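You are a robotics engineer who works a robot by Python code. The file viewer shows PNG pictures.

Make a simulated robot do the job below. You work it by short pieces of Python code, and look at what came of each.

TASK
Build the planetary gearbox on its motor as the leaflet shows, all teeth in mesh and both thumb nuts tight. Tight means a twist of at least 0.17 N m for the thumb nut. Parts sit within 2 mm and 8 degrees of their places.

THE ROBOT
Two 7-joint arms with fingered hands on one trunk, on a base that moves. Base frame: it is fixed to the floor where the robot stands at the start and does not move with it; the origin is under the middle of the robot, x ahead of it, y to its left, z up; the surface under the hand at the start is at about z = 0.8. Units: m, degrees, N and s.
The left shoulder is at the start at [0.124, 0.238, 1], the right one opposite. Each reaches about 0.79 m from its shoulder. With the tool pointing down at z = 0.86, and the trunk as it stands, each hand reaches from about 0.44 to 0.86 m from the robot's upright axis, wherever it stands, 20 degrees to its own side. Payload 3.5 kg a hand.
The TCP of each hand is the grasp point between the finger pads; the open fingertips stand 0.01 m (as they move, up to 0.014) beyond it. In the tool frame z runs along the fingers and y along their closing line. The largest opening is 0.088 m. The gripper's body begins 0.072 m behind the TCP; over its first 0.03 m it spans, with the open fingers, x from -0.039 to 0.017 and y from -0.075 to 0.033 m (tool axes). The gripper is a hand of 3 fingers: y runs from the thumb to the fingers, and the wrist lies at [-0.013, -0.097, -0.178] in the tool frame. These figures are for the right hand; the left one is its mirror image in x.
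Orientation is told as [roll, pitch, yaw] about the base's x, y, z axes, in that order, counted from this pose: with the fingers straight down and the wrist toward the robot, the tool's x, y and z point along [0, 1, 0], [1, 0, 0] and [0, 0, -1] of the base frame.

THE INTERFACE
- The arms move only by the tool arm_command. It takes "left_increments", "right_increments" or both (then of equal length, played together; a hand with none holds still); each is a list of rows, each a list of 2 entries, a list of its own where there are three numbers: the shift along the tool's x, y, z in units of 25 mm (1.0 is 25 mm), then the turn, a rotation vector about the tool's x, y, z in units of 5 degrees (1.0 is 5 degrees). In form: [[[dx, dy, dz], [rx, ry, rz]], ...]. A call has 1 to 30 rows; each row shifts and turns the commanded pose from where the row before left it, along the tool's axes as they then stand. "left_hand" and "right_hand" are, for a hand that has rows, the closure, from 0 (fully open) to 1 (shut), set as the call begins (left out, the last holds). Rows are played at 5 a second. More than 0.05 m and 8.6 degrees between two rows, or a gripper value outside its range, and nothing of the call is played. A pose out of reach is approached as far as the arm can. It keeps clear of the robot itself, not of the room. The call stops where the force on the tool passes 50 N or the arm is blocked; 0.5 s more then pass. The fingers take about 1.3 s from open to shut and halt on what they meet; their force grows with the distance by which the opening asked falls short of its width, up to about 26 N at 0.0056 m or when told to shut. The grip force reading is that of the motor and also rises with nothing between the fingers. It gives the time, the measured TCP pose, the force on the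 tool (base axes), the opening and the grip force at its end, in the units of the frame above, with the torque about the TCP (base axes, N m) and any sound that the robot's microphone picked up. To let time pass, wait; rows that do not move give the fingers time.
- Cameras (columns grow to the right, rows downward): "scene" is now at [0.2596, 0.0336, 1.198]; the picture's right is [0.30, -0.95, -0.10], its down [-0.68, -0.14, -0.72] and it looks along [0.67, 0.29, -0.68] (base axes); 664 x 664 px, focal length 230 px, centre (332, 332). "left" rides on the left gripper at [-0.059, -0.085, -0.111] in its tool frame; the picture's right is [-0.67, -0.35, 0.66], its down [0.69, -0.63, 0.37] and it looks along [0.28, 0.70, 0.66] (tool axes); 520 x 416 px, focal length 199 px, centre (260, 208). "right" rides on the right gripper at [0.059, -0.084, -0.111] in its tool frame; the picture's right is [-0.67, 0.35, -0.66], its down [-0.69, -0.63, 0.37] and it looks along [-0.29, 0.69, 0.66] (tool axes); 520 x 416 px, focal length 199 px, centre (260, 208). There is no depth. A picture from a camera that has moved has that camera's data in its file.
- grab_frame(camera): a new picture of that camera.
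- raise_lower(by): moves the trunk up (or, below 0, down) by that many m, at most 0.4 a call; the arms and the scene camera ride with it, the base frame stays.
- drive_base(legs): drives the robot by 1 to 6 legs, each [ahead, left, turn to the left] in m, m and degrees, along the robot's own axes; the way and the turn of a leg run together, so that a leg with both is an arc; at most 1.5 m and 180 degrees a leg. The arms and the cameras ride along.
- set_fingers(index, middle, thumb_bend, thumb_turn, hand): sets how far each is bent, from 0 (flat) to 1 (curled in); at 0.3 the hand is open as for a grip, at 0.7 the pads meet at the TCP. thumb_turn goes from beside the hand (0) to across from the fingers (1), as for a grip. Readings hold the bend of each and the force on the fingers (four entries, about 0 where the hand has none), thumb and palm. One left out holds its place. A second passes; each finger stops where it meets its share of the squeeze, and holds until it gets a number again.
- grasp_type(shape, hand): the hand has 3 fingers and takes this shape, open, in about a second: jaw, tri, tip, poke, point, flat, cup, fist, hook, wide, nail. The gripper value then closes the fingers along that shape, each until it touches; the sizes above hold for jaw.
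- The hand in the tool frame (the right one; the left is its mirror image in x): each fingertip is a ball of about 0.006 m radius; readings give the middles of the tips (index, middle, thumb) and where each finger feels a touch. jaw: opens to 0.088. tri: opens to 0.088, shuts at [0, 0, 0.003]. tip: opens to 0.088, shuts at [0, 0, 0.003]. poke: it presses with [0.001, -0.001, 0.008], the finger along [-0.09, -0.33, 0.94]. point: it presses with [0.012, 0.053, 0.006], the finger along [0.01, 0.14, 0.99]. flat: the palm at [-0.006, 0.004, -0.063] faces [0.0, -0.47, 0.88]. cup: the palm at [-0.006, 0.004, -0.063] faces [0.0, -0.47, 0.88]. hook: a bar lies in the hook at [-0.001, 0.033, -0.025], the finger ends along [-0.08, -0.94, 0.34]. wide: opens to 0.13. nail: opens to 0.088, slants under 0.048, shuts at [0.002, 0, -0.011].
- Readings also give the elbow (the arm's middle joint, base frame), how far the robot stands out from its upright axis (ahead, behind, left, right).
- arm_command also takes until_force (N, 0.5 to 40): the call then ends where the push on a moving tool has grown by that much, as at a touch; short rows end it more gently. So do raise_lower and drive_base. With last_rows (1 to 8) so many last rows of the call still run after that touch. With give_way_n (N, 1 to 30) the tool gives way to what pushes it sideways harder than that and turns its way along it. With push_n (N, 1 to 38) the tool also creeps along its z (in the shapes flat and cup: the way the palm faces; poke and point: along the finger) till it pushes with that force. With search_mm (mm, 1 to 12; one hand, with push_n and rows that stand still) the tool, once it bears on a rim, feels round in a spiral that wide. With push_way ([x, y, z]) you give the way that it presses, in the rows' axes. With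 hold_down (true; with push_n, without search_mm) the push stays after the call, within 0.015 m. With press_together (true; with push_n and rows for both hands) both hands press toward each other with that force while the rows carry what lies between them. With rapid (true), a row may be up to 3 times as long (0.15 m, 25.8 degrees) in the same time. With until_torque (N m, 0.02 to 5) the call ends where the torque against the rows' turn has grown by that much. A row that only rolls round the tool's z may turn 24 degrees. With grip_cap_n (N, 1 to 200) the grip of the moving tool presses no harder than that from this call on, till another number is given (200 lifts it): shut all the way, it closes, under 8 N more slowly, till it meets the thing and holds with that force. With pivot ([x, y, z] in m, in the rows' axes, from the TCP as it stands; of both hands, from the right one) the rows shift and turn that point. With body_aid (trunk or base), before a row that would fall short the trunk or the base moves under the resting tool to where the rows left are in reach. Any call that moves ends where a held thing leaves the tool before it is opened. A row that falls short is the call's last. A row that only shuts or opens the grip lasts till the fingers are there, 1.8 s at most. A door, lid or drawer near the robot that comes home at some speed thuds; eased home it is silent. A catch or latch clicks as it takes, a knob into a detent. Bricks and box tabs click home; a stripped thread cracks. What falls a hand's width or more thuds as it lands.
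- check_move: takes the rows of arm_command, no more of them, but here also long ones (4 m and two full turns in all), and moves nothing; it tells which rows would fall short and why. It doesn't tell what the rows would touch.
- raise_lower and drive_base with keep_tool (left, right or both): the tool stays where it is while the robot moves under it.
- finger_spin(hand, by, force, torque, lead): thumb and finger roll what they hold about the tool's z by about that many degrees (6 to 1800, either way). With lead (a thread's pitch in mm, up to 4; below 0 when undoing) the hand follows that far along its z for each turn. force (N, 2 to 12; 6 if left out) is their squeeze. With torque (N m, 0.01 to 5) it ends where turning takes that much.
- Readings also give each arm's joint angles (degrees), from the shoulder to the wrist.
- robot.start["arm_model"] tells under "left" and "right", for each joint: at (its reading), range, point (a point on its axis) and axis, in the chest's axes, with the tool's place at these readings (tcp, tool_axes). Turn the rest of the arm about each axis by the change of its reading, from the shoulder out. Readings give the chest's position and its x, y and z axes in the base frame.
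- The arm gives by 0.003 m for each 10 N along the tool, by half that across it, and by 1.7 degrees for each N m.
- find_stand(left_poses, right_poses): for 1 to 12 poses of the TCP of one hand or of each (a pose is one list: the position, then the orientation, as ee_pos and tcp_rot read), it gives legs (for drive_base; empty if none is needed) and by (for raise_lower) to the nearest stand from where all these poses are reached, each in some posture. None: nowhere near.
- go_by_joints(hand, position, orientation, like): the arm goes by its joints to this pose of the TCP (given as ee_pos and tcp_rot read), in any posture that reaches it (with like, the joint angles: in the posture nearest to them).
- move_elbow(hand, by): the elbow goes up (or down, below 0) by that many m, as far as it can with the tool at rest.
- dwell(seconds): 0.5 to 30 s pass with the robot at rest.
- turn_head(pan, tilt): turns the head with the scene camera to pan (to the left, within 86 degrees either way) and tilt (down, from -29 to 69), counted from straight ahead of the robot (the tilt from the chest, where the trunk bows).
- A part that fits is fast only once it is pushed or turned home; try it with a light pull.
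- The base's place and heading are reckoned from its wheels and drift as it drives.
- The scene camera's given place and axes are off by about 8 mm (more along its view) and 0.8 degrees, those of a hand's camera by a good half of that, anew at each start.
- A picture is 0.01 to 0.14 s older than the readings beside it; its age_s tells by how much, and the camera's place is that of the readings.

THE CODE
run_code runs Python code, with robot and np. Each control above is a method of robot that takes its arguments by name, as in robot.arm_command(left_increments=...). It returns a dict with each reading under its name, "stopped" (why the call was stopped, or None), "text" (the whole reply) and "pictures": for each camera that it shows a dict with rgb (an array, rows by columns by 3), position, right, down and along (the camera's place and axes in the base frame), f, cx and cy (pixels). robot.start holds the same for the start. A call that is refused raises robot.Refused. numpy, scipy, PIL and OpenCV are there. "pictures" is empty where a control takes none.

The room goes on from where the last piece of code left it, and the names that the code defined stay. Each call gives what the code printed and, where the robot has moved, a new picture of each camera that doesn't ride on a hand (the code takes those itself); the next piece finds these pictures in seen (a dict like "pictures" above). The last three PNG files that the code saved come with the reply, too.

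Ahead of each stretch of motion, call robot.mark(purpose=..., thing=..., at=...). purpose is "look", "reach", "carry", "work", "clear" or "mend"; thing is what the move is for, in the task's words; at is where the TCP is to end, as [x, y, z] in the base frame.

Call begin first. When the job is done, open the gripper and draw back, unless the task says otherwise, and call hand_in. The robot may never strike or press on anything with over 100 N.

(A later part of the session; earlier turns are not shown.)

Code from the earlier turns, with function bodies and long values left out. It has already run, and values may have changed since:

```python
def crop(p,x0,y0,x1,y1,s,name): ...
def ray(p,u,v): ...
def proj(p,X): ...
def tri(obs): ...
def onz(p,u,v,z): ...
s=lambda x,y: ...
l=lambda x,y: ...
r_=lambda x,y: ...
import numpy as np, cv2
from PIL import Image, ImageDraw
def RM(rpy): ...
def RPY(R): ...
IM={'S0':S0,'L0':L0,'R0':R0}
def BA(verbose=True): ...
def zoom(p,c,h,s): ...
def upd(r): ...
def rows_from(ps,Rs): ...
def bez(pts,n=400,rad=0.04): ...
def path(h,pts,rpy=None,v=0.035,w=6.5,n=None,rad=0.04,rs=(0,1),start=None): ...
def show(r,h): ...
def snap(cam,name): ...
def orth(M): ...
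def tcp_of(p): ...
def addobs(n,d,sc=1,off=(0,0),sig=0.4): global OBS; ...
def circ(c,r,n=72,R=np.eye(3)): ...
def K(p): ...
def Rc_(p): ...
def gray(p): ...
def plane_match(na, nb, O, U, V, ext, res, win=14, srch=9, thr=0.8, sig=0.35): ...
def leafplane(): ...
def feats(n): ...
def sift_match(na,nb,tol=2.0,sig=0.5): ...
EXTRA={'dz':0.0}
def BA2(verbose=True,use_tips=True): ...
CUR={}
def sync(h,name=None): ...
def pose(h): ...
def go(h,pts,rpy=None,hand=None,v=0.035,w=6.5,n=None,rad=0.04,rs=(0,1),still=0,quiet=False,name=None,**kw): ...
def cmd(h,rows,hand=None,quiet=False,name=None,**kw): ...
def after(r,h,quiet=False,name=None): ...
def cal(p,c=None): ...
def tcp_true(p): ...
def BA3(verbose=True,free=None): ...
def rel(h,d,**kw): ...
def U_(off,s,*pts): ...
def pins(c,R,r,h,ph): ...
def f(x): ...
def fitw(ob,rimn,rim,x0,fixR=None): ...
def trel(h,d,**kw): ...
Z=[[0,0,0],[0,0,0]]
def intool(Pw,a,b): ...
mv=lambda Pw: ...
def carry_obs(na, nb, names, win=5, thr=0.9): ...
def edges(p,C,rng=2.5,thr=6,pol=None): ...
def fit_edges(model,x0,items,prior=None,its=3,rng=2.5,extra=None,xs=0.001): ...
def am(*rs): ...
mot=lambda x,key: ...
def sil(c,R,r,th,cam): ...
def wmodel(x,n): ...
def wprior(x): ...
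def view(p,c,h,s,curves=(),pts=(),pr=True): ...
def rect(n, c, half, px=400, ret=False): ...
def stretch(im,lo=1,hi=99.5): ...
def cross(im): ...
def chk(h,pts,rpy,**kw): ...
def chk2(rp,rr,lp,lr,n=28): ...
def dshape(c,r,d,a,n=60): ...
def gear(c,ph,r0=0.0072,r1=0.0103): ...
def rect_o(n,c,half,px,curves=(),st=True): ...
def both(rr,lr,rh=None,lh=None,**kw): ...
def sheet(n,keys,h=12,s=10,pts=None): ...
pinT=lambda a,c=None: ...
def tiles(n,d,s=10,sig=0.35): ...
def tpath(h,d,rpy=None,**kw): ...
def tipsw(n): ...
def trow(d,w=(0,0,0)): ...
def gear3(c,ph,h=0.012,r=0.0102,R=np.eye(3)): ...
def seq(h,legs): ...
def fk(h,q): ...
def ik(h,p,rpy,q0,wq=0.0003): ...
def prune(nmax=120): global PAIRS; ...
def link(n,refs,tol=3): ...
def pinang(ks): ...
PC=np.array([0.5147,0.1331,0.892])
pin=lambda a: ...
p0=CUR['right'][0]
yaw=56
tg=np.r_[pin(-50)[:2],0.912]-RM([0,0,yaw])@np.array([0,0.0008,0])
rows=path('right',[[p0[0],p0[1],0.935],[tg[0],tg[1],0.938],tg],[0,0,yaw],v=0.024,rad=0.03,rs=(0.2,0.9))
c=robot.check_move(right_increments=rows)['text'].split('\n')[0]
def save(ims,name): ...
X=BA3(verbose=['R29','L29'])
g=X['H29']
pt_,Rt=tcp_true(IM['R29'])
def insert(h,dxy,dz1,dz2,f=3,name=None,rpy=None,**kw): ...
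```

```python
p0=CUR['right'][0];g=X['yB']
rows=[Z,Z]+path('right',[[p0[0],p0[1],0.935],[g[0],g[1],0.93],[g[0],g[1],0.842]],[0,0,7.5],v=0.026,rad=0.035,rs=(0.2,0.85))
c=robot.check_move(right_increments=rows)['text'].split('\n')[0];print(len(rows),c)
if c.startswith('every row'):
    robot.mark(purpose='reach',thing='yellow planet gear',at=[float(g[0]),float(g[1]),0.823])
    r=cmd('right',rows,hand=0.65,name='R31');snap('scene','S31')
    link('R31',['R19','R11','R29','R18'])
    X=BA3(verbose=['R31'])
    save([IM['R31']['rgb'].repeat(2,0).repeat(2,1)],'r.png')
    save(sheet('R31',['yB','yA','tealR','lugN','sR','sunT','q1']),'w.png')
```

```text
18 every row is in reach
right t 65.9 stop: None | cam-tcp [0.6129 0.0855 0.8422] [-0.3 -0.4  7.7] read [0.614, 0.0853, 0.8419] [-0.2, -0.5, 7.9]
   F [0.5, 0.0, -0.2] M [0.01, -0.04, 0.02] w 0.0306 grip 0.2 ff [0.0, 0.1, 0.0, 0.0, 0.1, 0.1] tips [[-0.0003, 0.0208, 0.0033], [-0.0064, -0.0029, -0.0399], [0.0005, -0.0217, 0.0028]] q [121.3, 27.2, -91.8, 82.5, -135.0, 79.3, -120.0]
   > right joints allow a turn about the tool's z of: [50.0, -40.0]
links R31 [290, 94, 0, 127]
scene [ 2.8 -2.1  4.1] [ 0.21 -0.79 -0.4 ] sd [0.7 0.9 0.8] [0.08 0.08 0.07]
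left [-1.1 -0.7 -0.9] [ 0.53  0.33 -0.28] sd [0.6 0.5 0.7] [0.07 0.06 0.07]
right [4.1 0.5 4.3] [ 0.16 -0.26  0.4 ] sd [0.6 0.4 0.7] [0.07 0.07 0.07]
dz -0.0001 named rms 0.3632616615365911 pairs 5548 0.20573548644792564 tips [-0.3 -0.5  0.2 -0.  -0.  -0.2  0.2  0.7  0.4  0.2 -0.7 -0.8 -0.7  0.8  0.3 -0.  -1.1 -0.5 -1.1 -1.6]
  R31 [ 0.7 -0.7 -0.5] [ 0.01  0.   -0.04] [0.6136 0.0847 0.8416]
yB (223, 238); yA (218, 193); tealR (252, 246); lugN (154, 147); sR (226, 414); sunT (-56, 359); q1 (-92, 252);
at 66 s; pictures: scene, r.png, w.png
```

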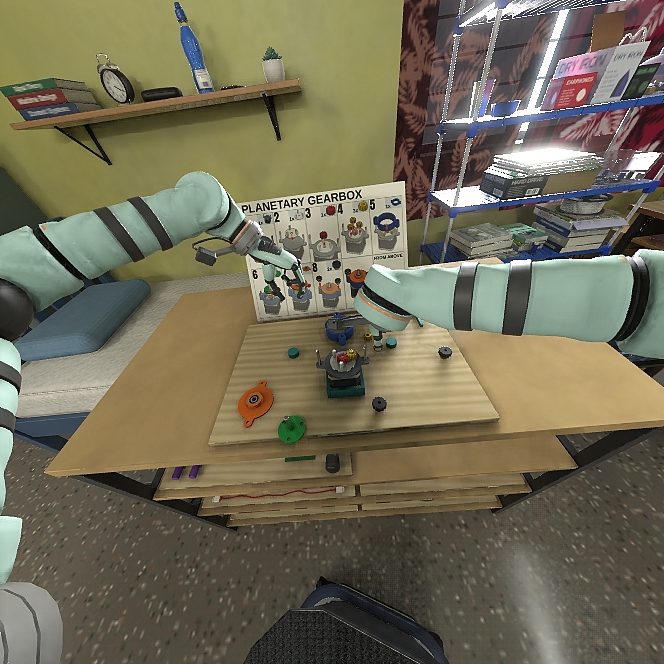

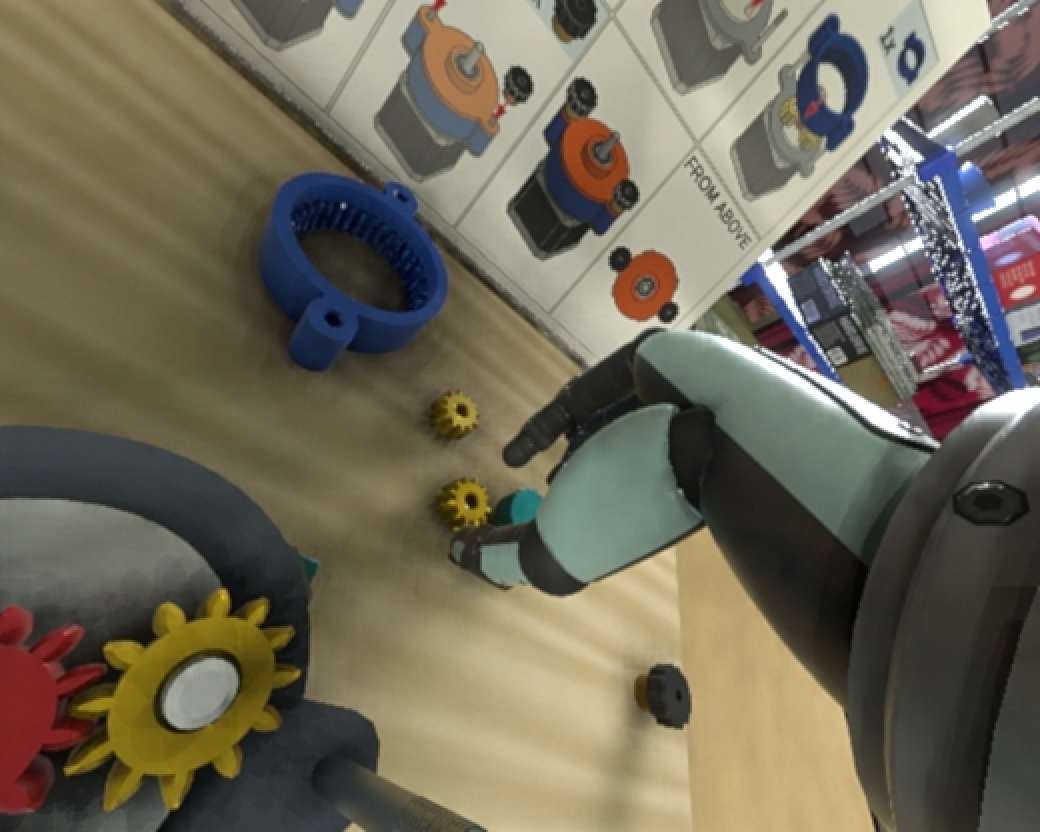

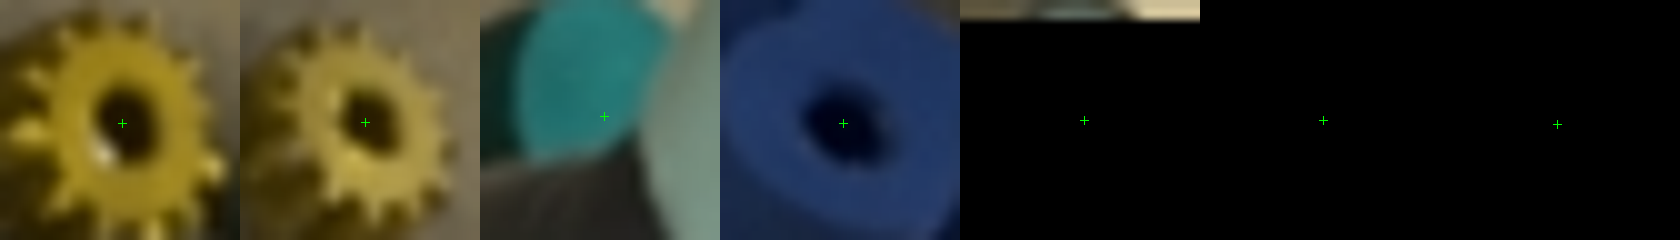

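```python
tiles('R31',{'yB':((223,238),(125,125)),'yA':((218,193),(127,122)),'lugN':((154,147),(124,125))})
X=BA3(verbose=[])
def intl(n,P_):
    pt_,Rt=tcp_true(IM[n]);return Rt.T@(P_-pt_)
d=intl('R31',X['yB']);print(X['yB'],d)
r=cmd('right',tpath('right',d+[0,-0.0005,0.0015],[0,0,7.5],n=4),name='R32')
link('R32',['R31']);X=BA3(verbose=['R32']);d=intl('R32',X['yB']);print(d)
save([view(IM['R32'],X['yB'],35,10,[gear(X['yB'],-7.5)],[X['yB']]+tipsw('R32')),rect_o('R32',X['yB'],0.013,500,[gear(X['yB'],-7.5)])],'w.png')
```

```text
[0.614  0.0863 0.8242] [0.0015 0.0004 0.0174]
right t 67.2 stop: None | cam-tcp [0.6137 0.0881 0.823 ] [0.  0.1 7.2] read [0.6154, 0.0878, 0.8225] [0.1, 0.2, 7.2]
   F [-0.1, -0.5, 0.0] M [0.01, 0.0, -0.01] w 0.0306 grip 0.0 ff [0.1, 0.0, 0.0, 0.0, 0.0, 0.0] tips [[-0.0003, 0.0208, 0.0033], [-0.0064, -0.0029, -0.0399], [0.0005, -0.0217, 0.0028]] q [119.5, 26.1, -92.4, 81.5, -135.8, 78.2, -118.6]
   > right joints allow a turn about the tool's z of: [50.0, -40.0]
links R32 [403]
scene [ 2.8 -2.1  4. ] [ 0.21 -0.8  -0.4 ] sd [0.7 0.9 0.8] [0.08 0.08 0.07]
left [-1.1 -0.7 -1. ] [ 0.53  0.33 -0.28] sd [0.6 0.5 0.7] [0.07 0.06 0.07]
right [4.2 0.5 4.3] [ 0.17 -0.25  0.41] sd [0.6 0.4 0.7] [0.07 0.07 0.07]
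dz -0.0001 named rms 0.3619774149608706 pairs 5668 0.20992339090671513 tips [-0.3 -0.5  0.2 -0.1 -0.  -0.2  0.2  0.7  0.3  0.2 -0.7 -0.8 -0.7  0.8  0.3 -0.1 -1.1 -0.5 -1.  -1.6]
  R32 [-0.4 -1.2 -0.2] [-0.02 -0.13 -0.05] [0.6135 0.0868 0.823 ]
[-0.0005  0.0005 -0.0012]
view right off (217, 211) scale 10
at 67 s; pictures: scene, w.png
```

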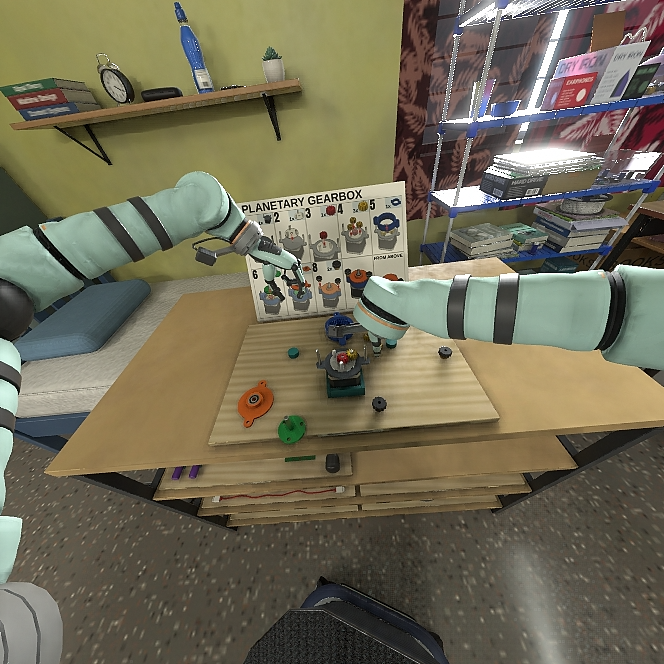

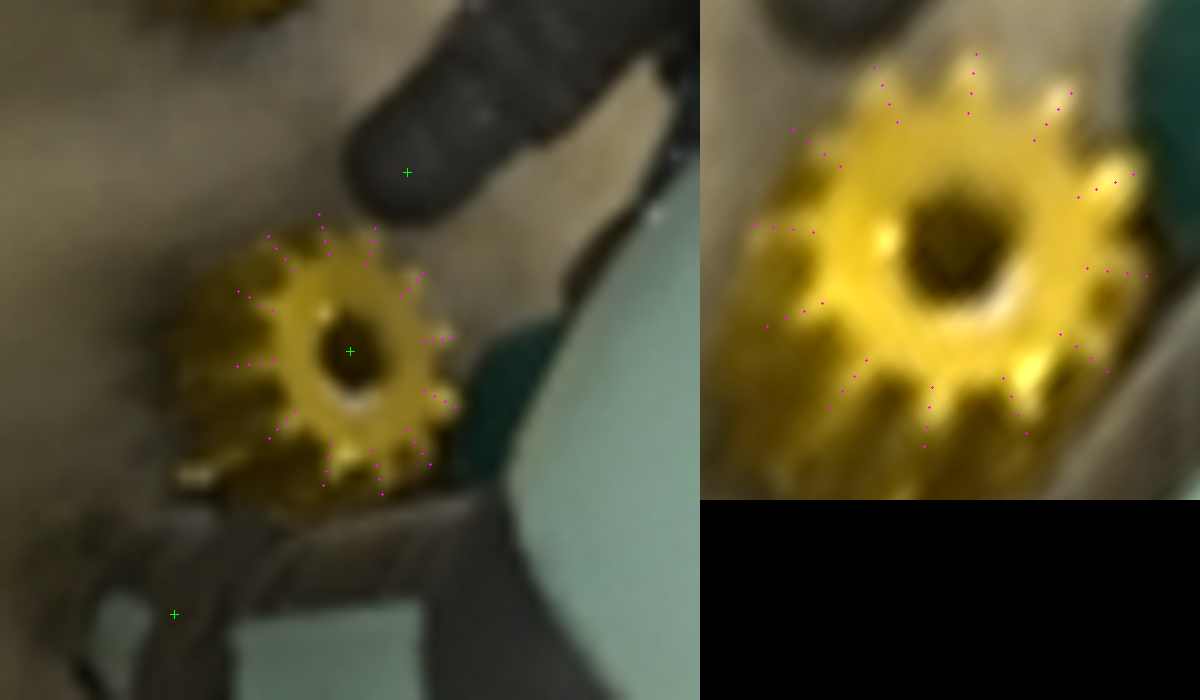

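```python
r=cmd('right',[Z]*6,hand=1.0,grip_cap_n=7)
if min(r['right_finger forces'][0],r['right_finger forces'][4])>3:
    p0=CUR['right'][0];yaw=-4
    tg=np.r_[X['q1'][:2],0.912]-RM([0,0,yaw])@np.array([0,0.0008,0])
    rows=path('right',[[p0[0],p0[1],0.93],[tg[0],tg[1],0.935],tg],[0,0,yaw],v=0.024,rad=0.03,rs=(0.2,0.9))
    c=robot.check_move(right_increments=rows)['text'].split('\n')[0];print(len(rows),c)
    if c.startswith('every row'):
        robot.mark(purpose='carry',thing='yellow planet gear',at=[float(tg[0]),float(tg[1]),0.886])
        r=cmd('right',rows,name='R33');sync('left','L33')
        link('R33',['R15','R16','R19']);link('L33',['L27','L23'])
        print(carry_obs('L28','L33',['sL','sunT']))
        X=BA3(verbose=['R33','L33'])
        pt_,Rt=tcp_true(IM['R33']);g=pt_+Rt@[0,0.0008,-0.0012]
        PT=[g,X['q1'],X['q2'],X['q3'],X['sunT'],X['sL'],X['sR']]
        save([view(IM['R33'],g-[0,0,0.015],44,10,[gear(g,11)],PT),view(IM['L33'],g-[0,0,0.015],44,10,[gear(g,11)],PT)],'w.png')
```

```text
right t 69.3 stop: None | cam-tcp [0.6137 0.0881 0.823 ] [0.  0.1 7.2] read [0.6155, 0.0877, 0.8226] [0.1, 0.2, 7.2]
   F [1.1, 0.6, -0.1] M [0.0, -0.02, -0.02] w 0.0175 grip 6.3 ff [6.0, 0.1, 0.0, 0.0, 5.7, 0.0] tips [[0.0005, 0.0137, 0.0029], [-0.0076, -0.0022, -0.049], [0.0002, -0.0139, 0.0016]] q [119.5, 26.1, -92.4, 81.5, -135.8, 78.2, -118.6]
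   > left_mean force: [-0.02, 0.06, 0.2]
   > right_mean force: [0.09, -0.06, 0.16]
   > right_touch: [[-0.0005, 0.0119, 0.0028], -, [0.0003, -0.0088, 0.0012]]
   > right joints allow a turn about the tool's z of: [50.0, -40.0]
13 every row is in reach
right t 73.1 stop: None | cam-tcp [0.5203 0.1491 0.9129] [-0.   0.1 -3.8] read [0.5204, 0.147, 0.914] [-0.1, 0.1, -3.7]
   F [0.1, 0.3, -0.2] M [0.0, 0.01, 0.0] w 0.0186 grip 3.5 ff [3.0, 0.0, 0.0, 0.1, 2.9, 0.0] tips [[-0.0002, 0.0146, 0.0033], [-0.0077, -0.0019, -0.0462], [0.0002, -0.0139, 0.0016]] q [135.1, 17.8, -89.0, 84.1, -130.8, 98.8, -109.7]
   > right_touch: [[0.0007, 0.0108, 0.0031], -, [-0.0001, -0.0086, 0.0017]]
   > right joints allow a turn about the tool's z of: [10.0, -60.0]
links R33 [254, 317, 106]
links L33 [194, 183]
0
scene [ 2.7 -2.1  4.1] [ 0.22 -0.78 -0.41] sd [0.7 0.9 0.8] [0.08 0.08 0.07]
left [-1.1 -0.6 -0.9] [ 0.53  0.33 -0.29] sd [0.6 0.5 0.7] [0.07 0.06 0.07]
right [4.2 0.5 4.4] [ 0.16 -0.26  0.41] sd [0.6 0.4 0.7] [0.07 0.06 0.07]
dz -0.0002 named rms 0.3616390001380326 pairs 6254 0.21143739920402016 tips [-0.3 -0.5  0.1 -0.1 -0.1 -0.2  0.2  0.7  0.3  0.2 -0.8 -0.9 -0.7  0.8  0.3 -0.1 -1.2 -0.5 -1.2 -1.7]
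  L33 [-0.5  0.8 -0.2] [ 0.06  0.07 -0.02] [0.6106 0.2715 0.9346]
  R33 [ 0.6 -1.3  0.5] [0.05 0.06 0.07] [0.5208 0.1479 0.9132]
view right off (195, 206) scale 10
view left off (298, 67) scale 10
at 73 s; pictures: scene, w.png
```

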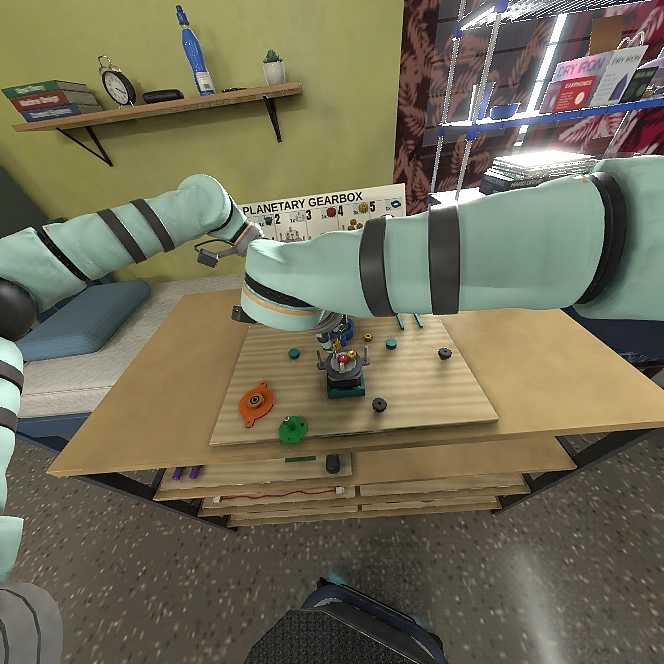

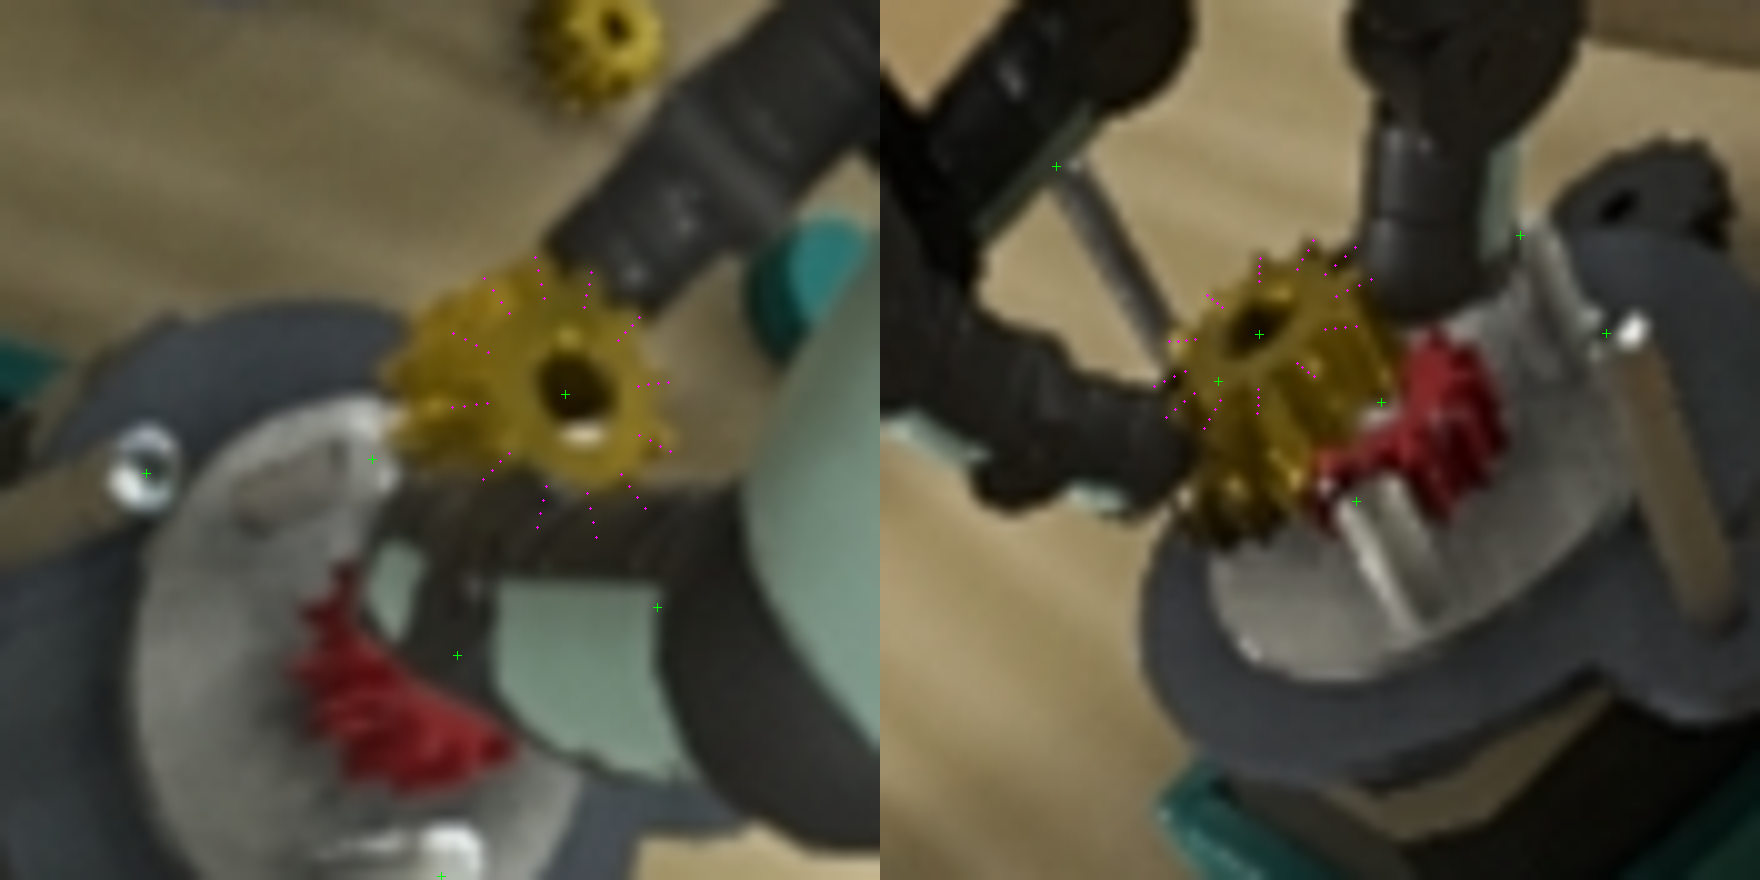

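```python
addobs('R33',{'sL':(143,468),'H33':(574,389),'r1':(364,447),'yA':(615,27)},10,(195,206),0.3)
addobs('L33',{'H33':(1260-880,326),'r1':(1366-880,492),'nut2':(1617-880,207)},10,(298,67),0.3)
addobs('L33',{'sL':(1614-880,326)},10,(298,67),0.5)
X=BA3(verbose=['R33','L33'])
g=X['H33'];pt_,Rt=tcp_true(IM['R33']);print(g,X['r1'],Rt.T@(g-pt_),[(a,b,np.round(c,1)) for a,b,c in EXTRA['res'] if a in('L33','R33')])
print('pin angle',np.degrees(np.arctan2(*(X['r1']-PC)[1::-1])), onz(cal(IM['R31']),198/2,692/2,0.892))
c2=onz(cal(IM['R31']),198/2,692/2,0.892);c2[2]=0.8876
save([rect_o('R33',g,0.013,450,[gear(g,11),circ(g,0.004,24)]),rect_o('R31',np.r_[(c2[:2]+PC[:2])/2,0.8876],0.02,600,[gear(X['sunT'],-66),gear(c2,11)]),view(IM['L33'],g-[0,0,0.005],16,14,[gear3(g,11)])],'w.png')
```

```text
scene [ 2.7 -2.1  4.1] [ 0.21 -0.78 -0.41] sd [0.7 0.9 0.8] [0.08 0.08 0.07]
left [-1.1 -0.6 -0.9] [ 0.54  0.34 -0.29] sd [0.6 0.5 0.7] [0.07 0.06 0.07]
right [4.2 0.5 4.4] [ 0.17 -0.26  0.4 ] sd [0.6 0.4 0.7] [0.07 0.06 0.07]
dz -0.0001 named rms 0.3579753235084298 pairs 6254 0.2114502002785873 tips [-0.3 -0.5  0.1 -0.1 -0.1 -0.2  0.2  0.7  0.3  0.2 -0.8 -0.9 -0.7  0.7  0.3 -0.1 -1.2 -0.5 -1.1 -1.8]
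  L33 [-0.1  0.8 -0.1] [ 0.06  0.07 -0.03] [0.611  0.2715 0.9347]
  R33 [ 0.3 -1.6  0.5] [0.04 0.07 0.08] [0.5206 0.1476 0.9133]
[0.5217 0.1474 0.9151] [0.5203 0.1508 0.8934] [-0.0001  0.0011 -0.0018] [('R33', 'sL', array([ 0.1, -0. ])), ('R33', 'H33', array([-0.1,  0. ])), ('R33', 'r1', array([ 0., -0.])), ('R33', 'yA', array([0.1, 0.2])), ('L33', 'H33', array([-0.2, -0.1])), ('L33', 'r1', array([0.1, 0. ])), ('L33', 'nut2', array([0.1, 0.1])), ('L33', 'sL', array([-0.1,  0.3]))]
pin angle 72.50015951760398 [0.5267 0.12   0.892 ]
view left off (322, 87) scale 14
at 73 s; pictures: w.png
```

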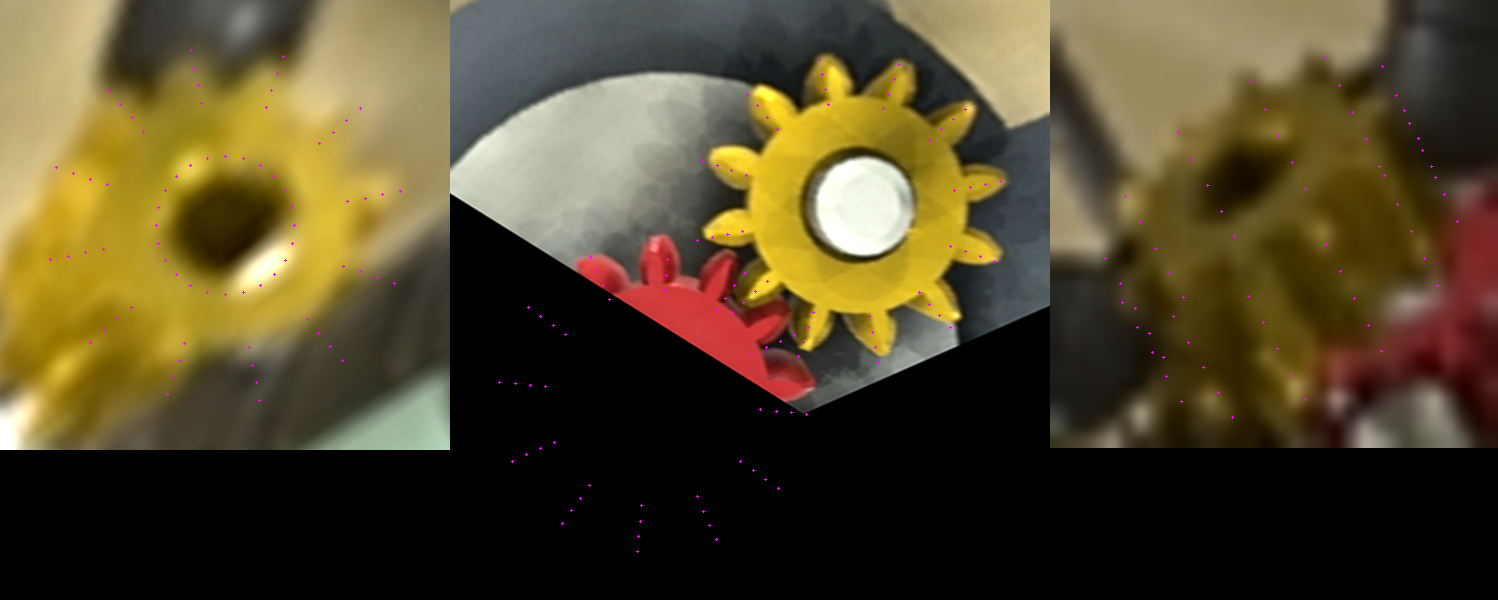

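```python
r=go('right',[CUR['right'][0]+[-0.001,0.0024,-0.009]],[0,0,-5],n=3,name='R34');sync('left','L34')
link('R34',['R33']);link('L34',['L33','L27'])
print(carry_obs('L33','L34',['sL','nut2']),carry_obs('R33','R34',['sL','yA']))
X=BA3(verbose=['R34','L34'])
A=tcp_true(IM['R33']);B=tcp_true(IM['R34']);g=mv(X['H33']);print(g)
PT=[g,np.array([0.5207,0.1498,0.892]),X['sL']]
save([view(IM['R34'],g-[0,0,0.012],36,12,[gear3(g,10),circ(PT[1]-[0,0,0.016],0.003,16)],PT),view(IM['L34'],g-[0,0,0.012],27,16,[gear3(g,10),circ(PT[1]-[0,0,0.016],0.003,16)],PT)],'w.png')
```

```text
right t 74.0 stop: None | cam-tcp [0.5195 0.1491 0.904 ] [ 0.  -0.2 -5. ] read [0.5195, 0.1498, 0.9045] [0.0, -0.2, -5.0]
   F [-0.7, -0.7, 0.4] M [0.01, -0.01, -0.03] w 0.0186 grip 3.0 ff [3.0, 0.0, 0.1, 0.0, 3.0, 0.0] tips [[-0.0002, 0.0146, 0.0033], [-0.0077, -0.0019, -0.0462], [0.0002, -0.0139, 0.0016]] q [134.8, 16.8, -89.8, 83.9, -131.5, 99.1, -107.7]
   > right_touch: [[0.0003, 0.0112, 0.0027], -, [-0.0003, -0.0085, 0.0018]]
   > right joints allow a turn about the tool's z of: [10.0, -70.0]
links R34 [658]
links L34 [0, 203]
1 0
scene [ 2.7 -2.1  4.1] [ 0.21 -0.78 -0.41] sd [0.7 0.9 0.8] [0.08 0.08 0.07]
left [-1.1 -0.5 -0.9] [ 0.54  0.35 -0.29] sd [0.6 0.5 0.7] [0.07 0.06 0.07]
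right [4.2 0.5 4.3] [ 0.18 -0.26  0.4 ] sd [0.6 0.4 0.7] [0.07 0.06 0.07]
dz -0.0001 named rms 0.3577791268398401 pairs 6494 0.2143979093908413 tips [-0.4 -0.6  0.1 -0.1 -0.1 -0.2  0.2  0.7  0.3  0.2 -0.8 -0.9 -0.7  0.7  0.3 -0.1 -1.2 -0.6 -1.2 -1.8]
  L34 [0.1 0.9 0.3] [ 0.06  0.08 -0.03] [0.6112 0.2714 0.9351]
  R34 [-0.7 -0.3 -0. ] [-0.04 -0.18  0.06] [0.5193 0.1488 0.9043]
[0.5203 0.1486 0.9061]
view right off (206, 213) scale 12
view left off (319, 88) scale 16
at 74 s; pictures: scene, w.png
```

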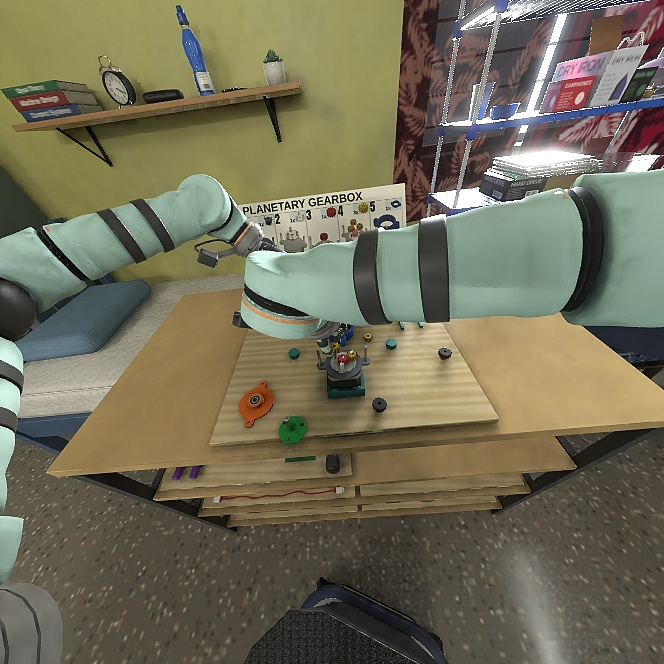

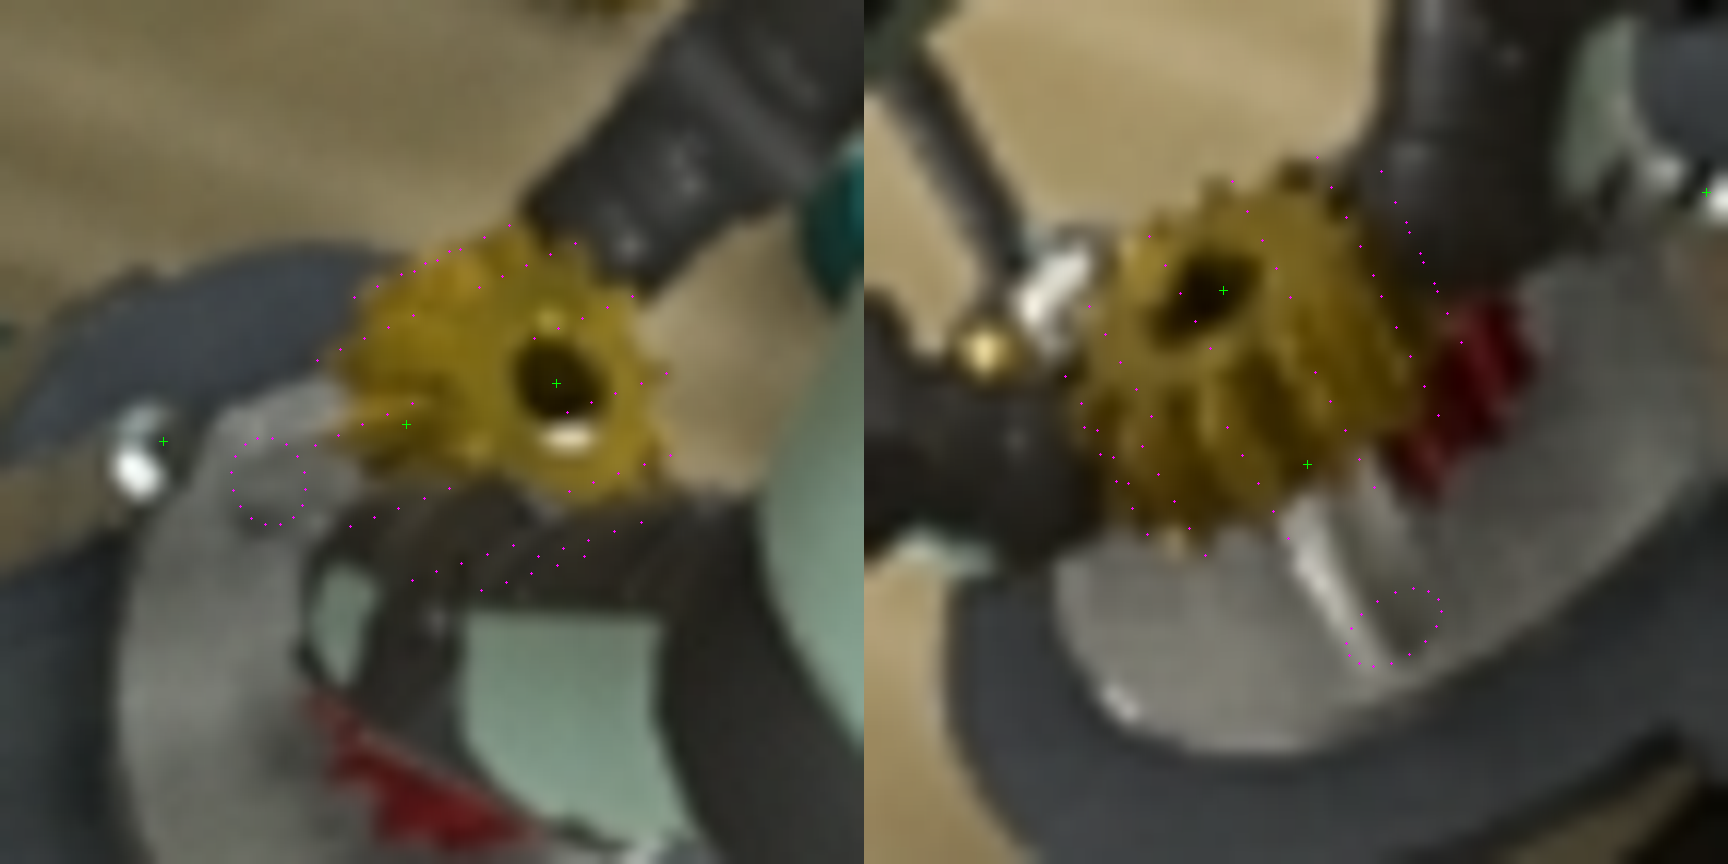

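```python
addobs('R34',{'sL':(151,451),'H34':(559,383),'r1b':(262,492)},12,(206,213),0.3)
addobs('L34',{'H34':(1205-864,298),'r1b':(1397-864,632)},16,(319,88),0.3)
X=BA3(verbose=['R34','L34']);print(X['H34'],X['r1b'],[(a,b,np.round(c,1)) for a,b,c in EXTRA['res'] if a in('L34','R34')])
```

```text
scene [ 2.7 -2.1  4.1] [ 0.21 -0.78 -0.41] sd [0.7 0.9 0.8] [0.08 0.08 0.07]
left [-1.1 -0.5 -0.9] [ 0.54  0.35 -0.29] sd [0.6 0.4 0.7] [0.07 0.06 0.07]
right [4.2 0.5 4.3] [ 0.17 -0.25  0.4 ] sd [0.6 0.4 0.7] [0.07 0.06 0.07]
dz -0.0002 named rms 0.3557067719908417 pairs 6494 0.21447211322582835 tips [-0.4 -0.5  0.1 -0.1 -0.1 -0.2  0.2  0.7  0.3  0.2 -0.8 -0.9 -0.7  0.7  0.3 -0.1 -1.2 -0.5 -1.2 -1.8]
  L34 [0.1 0.8 0.4] [ 0.06  0.08 -0.03] [0.6113 0.2713 0.9352]
  R34 [-0.4 -0.4  0.6] [-0.05 -0.16  0.05] [0.5195 0.1487 0.9049]
[0.5214 0.1477 0.9058] [0.5207 0.1492 0.8751] [('L34', 'sL', array([0.3, 0.4])), ('R34', 'sL', array([ 0.1, -0.3])), ('R34', 'H34', array([ 0., -0.])), ('R34', 'r1b', array([-0.1,  0. ])), ('L34', 'H34', array([0., 0.])), ('L34', 'r1b', array([-0.1, -0. ]))]
at 74 s; pictures: none, as the robot has not moved
```

```python
r=insert('right',(-0.0007,0.0015),0.0005,0.0175,name='R35');sync('left','L35')
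save([view(IM['R35'],X['q1'],40,11),view(IM['L35'],X['sunT'],36,12)],'w.png')
```

```text
right t 76.4 stop: None | cam-tcp [0.519  0.1509 0.8853] [ 0.  -0.2 -5. ] read [0.5177, 0.1503, 0.886] [0.0, -0.3, -4.9]
   F [-0.4, -0.3, 1.1] M [0.0, -0.01, -0.03] w 0.0186 grip 3.0 ff [3.0, 0.1, 0.1, 0.0, 2.7, 0.0] tips [[-0.0002, 0.0146, 0.0033], [-0.0077, -0.0019, -0.0462], [0.0002, -0.0139, 0.0016]] q [133.2, 15.7, -90.8, 84.5, -132.8, 98.0, -105.4]
   > right_touch: [[0.0, 0.0105, 0.0033], -, [0.0002, -0.0088, 0.0023]]
   > right joints allow a turn about the tool's z of: [10.0, -70.0]
view right off (218, 203) scale 11
view left off (313, 71) scale 12
at 77 s; pictures: scene, w.png
```

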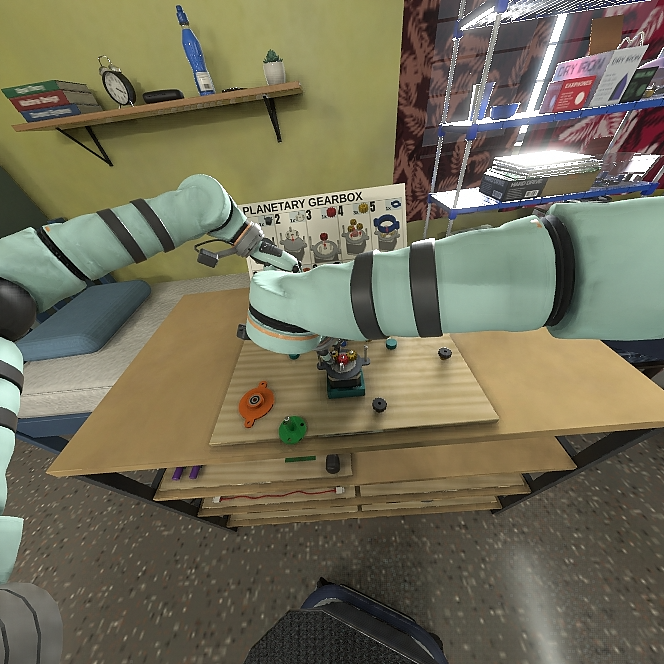

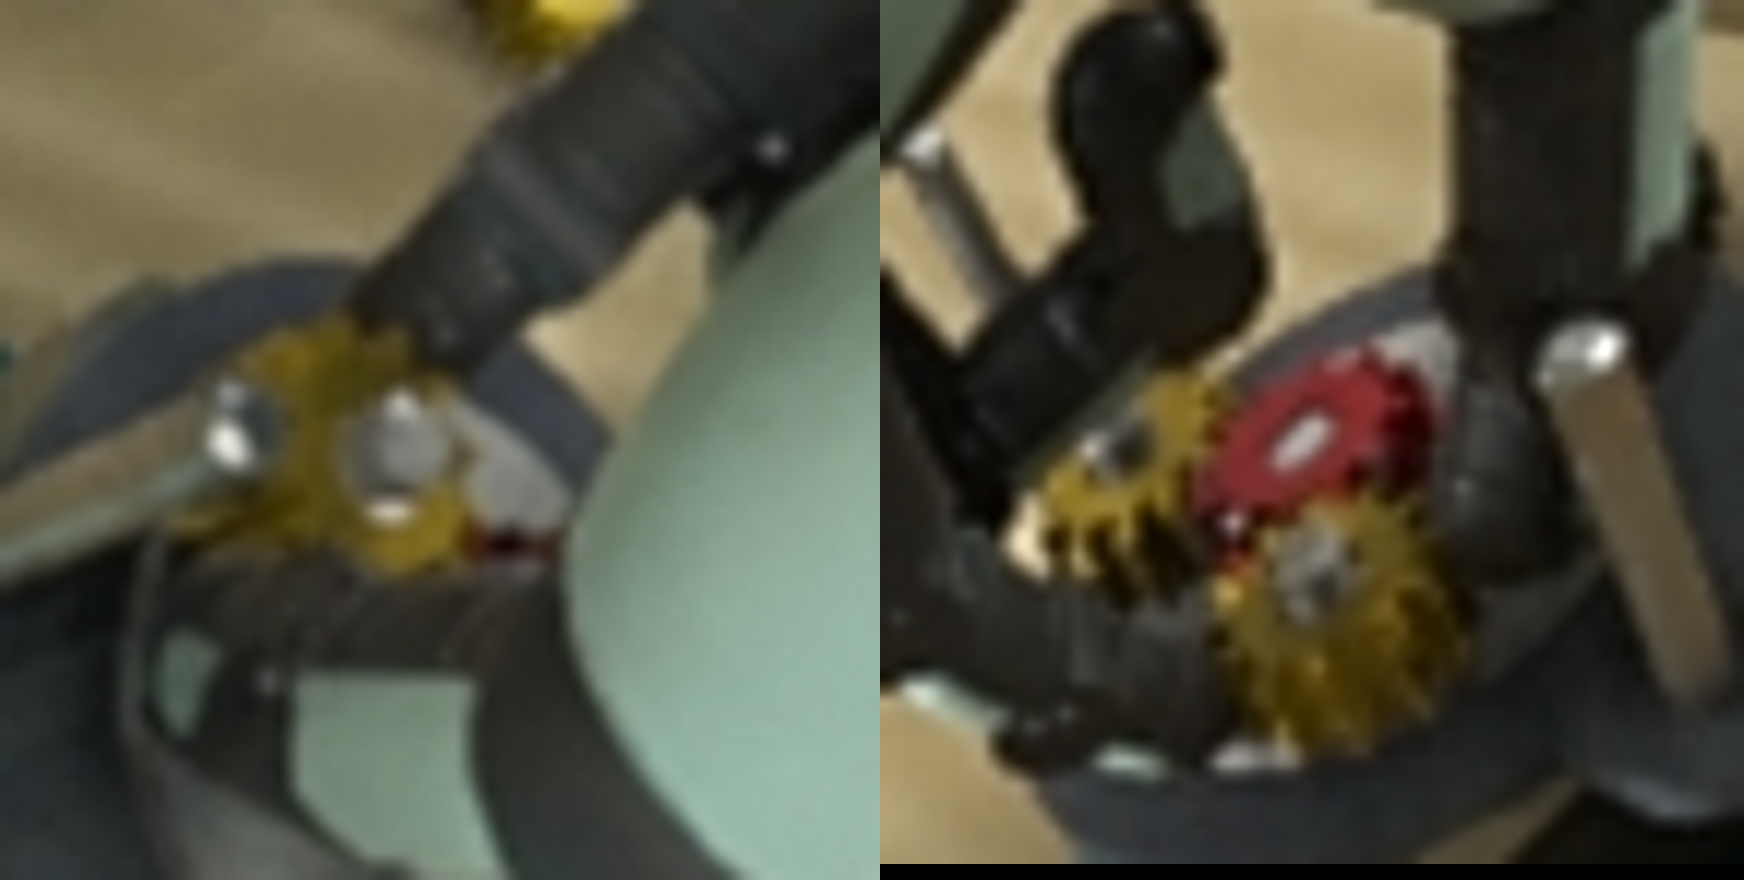

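```python
sync('left');p0=CUR['right'][0];g=X['yA']
rr=[Z,Z]+path('right',[[p0[0],p0[1],0.94],[0.55,0.02,0.935],[0.555,0.0,0.88]],[0,0,50],v=0.026,rad=0.035,rs=(0.2,0.95))
lr=[Z]*9+path('left',[[g[0],g[1]+0.01,0.91],[g[0],g[1],0.842]],[0,0,-62.4],v=0.026,rad=0.04)
robot.mark(purpose='reach',thing='yellow planet gear',at=[float(g[0]),float(g[1]),0.823])
r=both(rr,lr,rh=0.68,lh=0.64)
if r:
    sync('right','R36');sync('left','L36');snap('scene','S36')
    link('R36',['R20','R29','R15']);link('L36',['L28','L23','L27'])
    X=BA3(verbose=['R36','L36'])
    save([IM['L36']['rgb'].repeat(2,0).repeat(2,1)],'l.png')
    save(sheet('L36',['yA','tealR','lugN','sR','sunT','nut1c'])+[view(IM['R36'],X['sunT'],40,6)],'w.png')
```

```text
20 every row is in reach
right t 82.8 stop: None | cam-tcp [0.5543 0.0014 0.8797] [ 0.3 -0.1 50. ] read [0.5554, 0.0004, 0.8788] [0.3, -0.2, 50.0]
   F [-0.5, 0.1, 0.1] M [0.01, -0.01, -0.05] w 0.0289 grip 0.1 ff [0.0, 0.1, 0.1, 0.0, 0.1, 0.0] tips [[-0.0003, 0.0196, 0.0026], [-0.0074, -0.0037, -0.0404], [-0.0001, -0.0209, 0.0022]] q [113.5, 54.5, -80.5, 106.7, -114.6, 61.2, -162.7]
   > left joints allow a turn about the tool's z of: [70.0, -150.0]
   > right joints allow a turn about the tool's z of: [350.0, 0.0]
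left t 82.8 stop: None | cam-tcp [0.6406 0.1147 0.8422] [  0.1  -0.  -62.4] read [0.6409, 0.1148, 0.8425] [0.1, 0.1, -62.5]
   F [-0.5, 0.0, 0.6] M [0.01, -0.04, 0.04] w 0.0321 grip 0.0 ff [0.0, 0.0, 0.0, 0.0, 0.1, 0.1] tips [[0.0, 0.0221, 0.0037], [0.0078, -0.0032, -0.0399], [0.0003, -0.0222, 0.0017]] q [113.8, 61.4, -95.1, 85.6, 133.1, -49.2, -12.2]
   > left joints allow a turn about the tool's z of: [70.0, -150.0]
   > right joints allow a turn about the tool's z of: [350.0, 0.0]
links R36 [308, 147, 115]
links L36 [118, 90, 63]
scene [ 2.6 -2.2  4.1] [ 0.2  -0.76 -0.41] sd [0.7 0.9 0.8] [0.08 0.08 0.07]
left [-1.1 -0.5 -0.9] [ 0.54  0.36 -0.28] sd [0.6 0.4 0.7] [0.07 0.06 0.07]
right [4.2 0.5 4.3] [ 0.17 -0.25  0.4 ] sd [0.6 0.4 0.7] [0.06 0.06 0.07]
dz -0.0002 named rms 0.35631969096325994 pairs 7120 0.21320307198405175 tips [-0.4 -0.6  0.1 -0.1 -0.1 -0.2  0.2  0.7  0.3  0.2 -0.8 -0.9 -0.7  0.7  0.2 -0.1 -1.2 -0.6 -1.2 -1.8]
  L36 [ 0.4 -0.2  0.1] [ 0.1   0.02 -0.  ] [0.641  0.1147 0.8422]
  R36 [ 0.3 -0.6 -0.2] [0.02 0.04 0.01] [0.5546 0.0008 0.8795]
yA (267, 241); tealR (273, 182); lugN (300, 319); sR (420, 5); sunT (614, 137); nut1c (271, 96); 
view right off (152, 42) scale 6
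RESIZED 0.9375
at 83 s; pictures: scene, l.png, w.png
```

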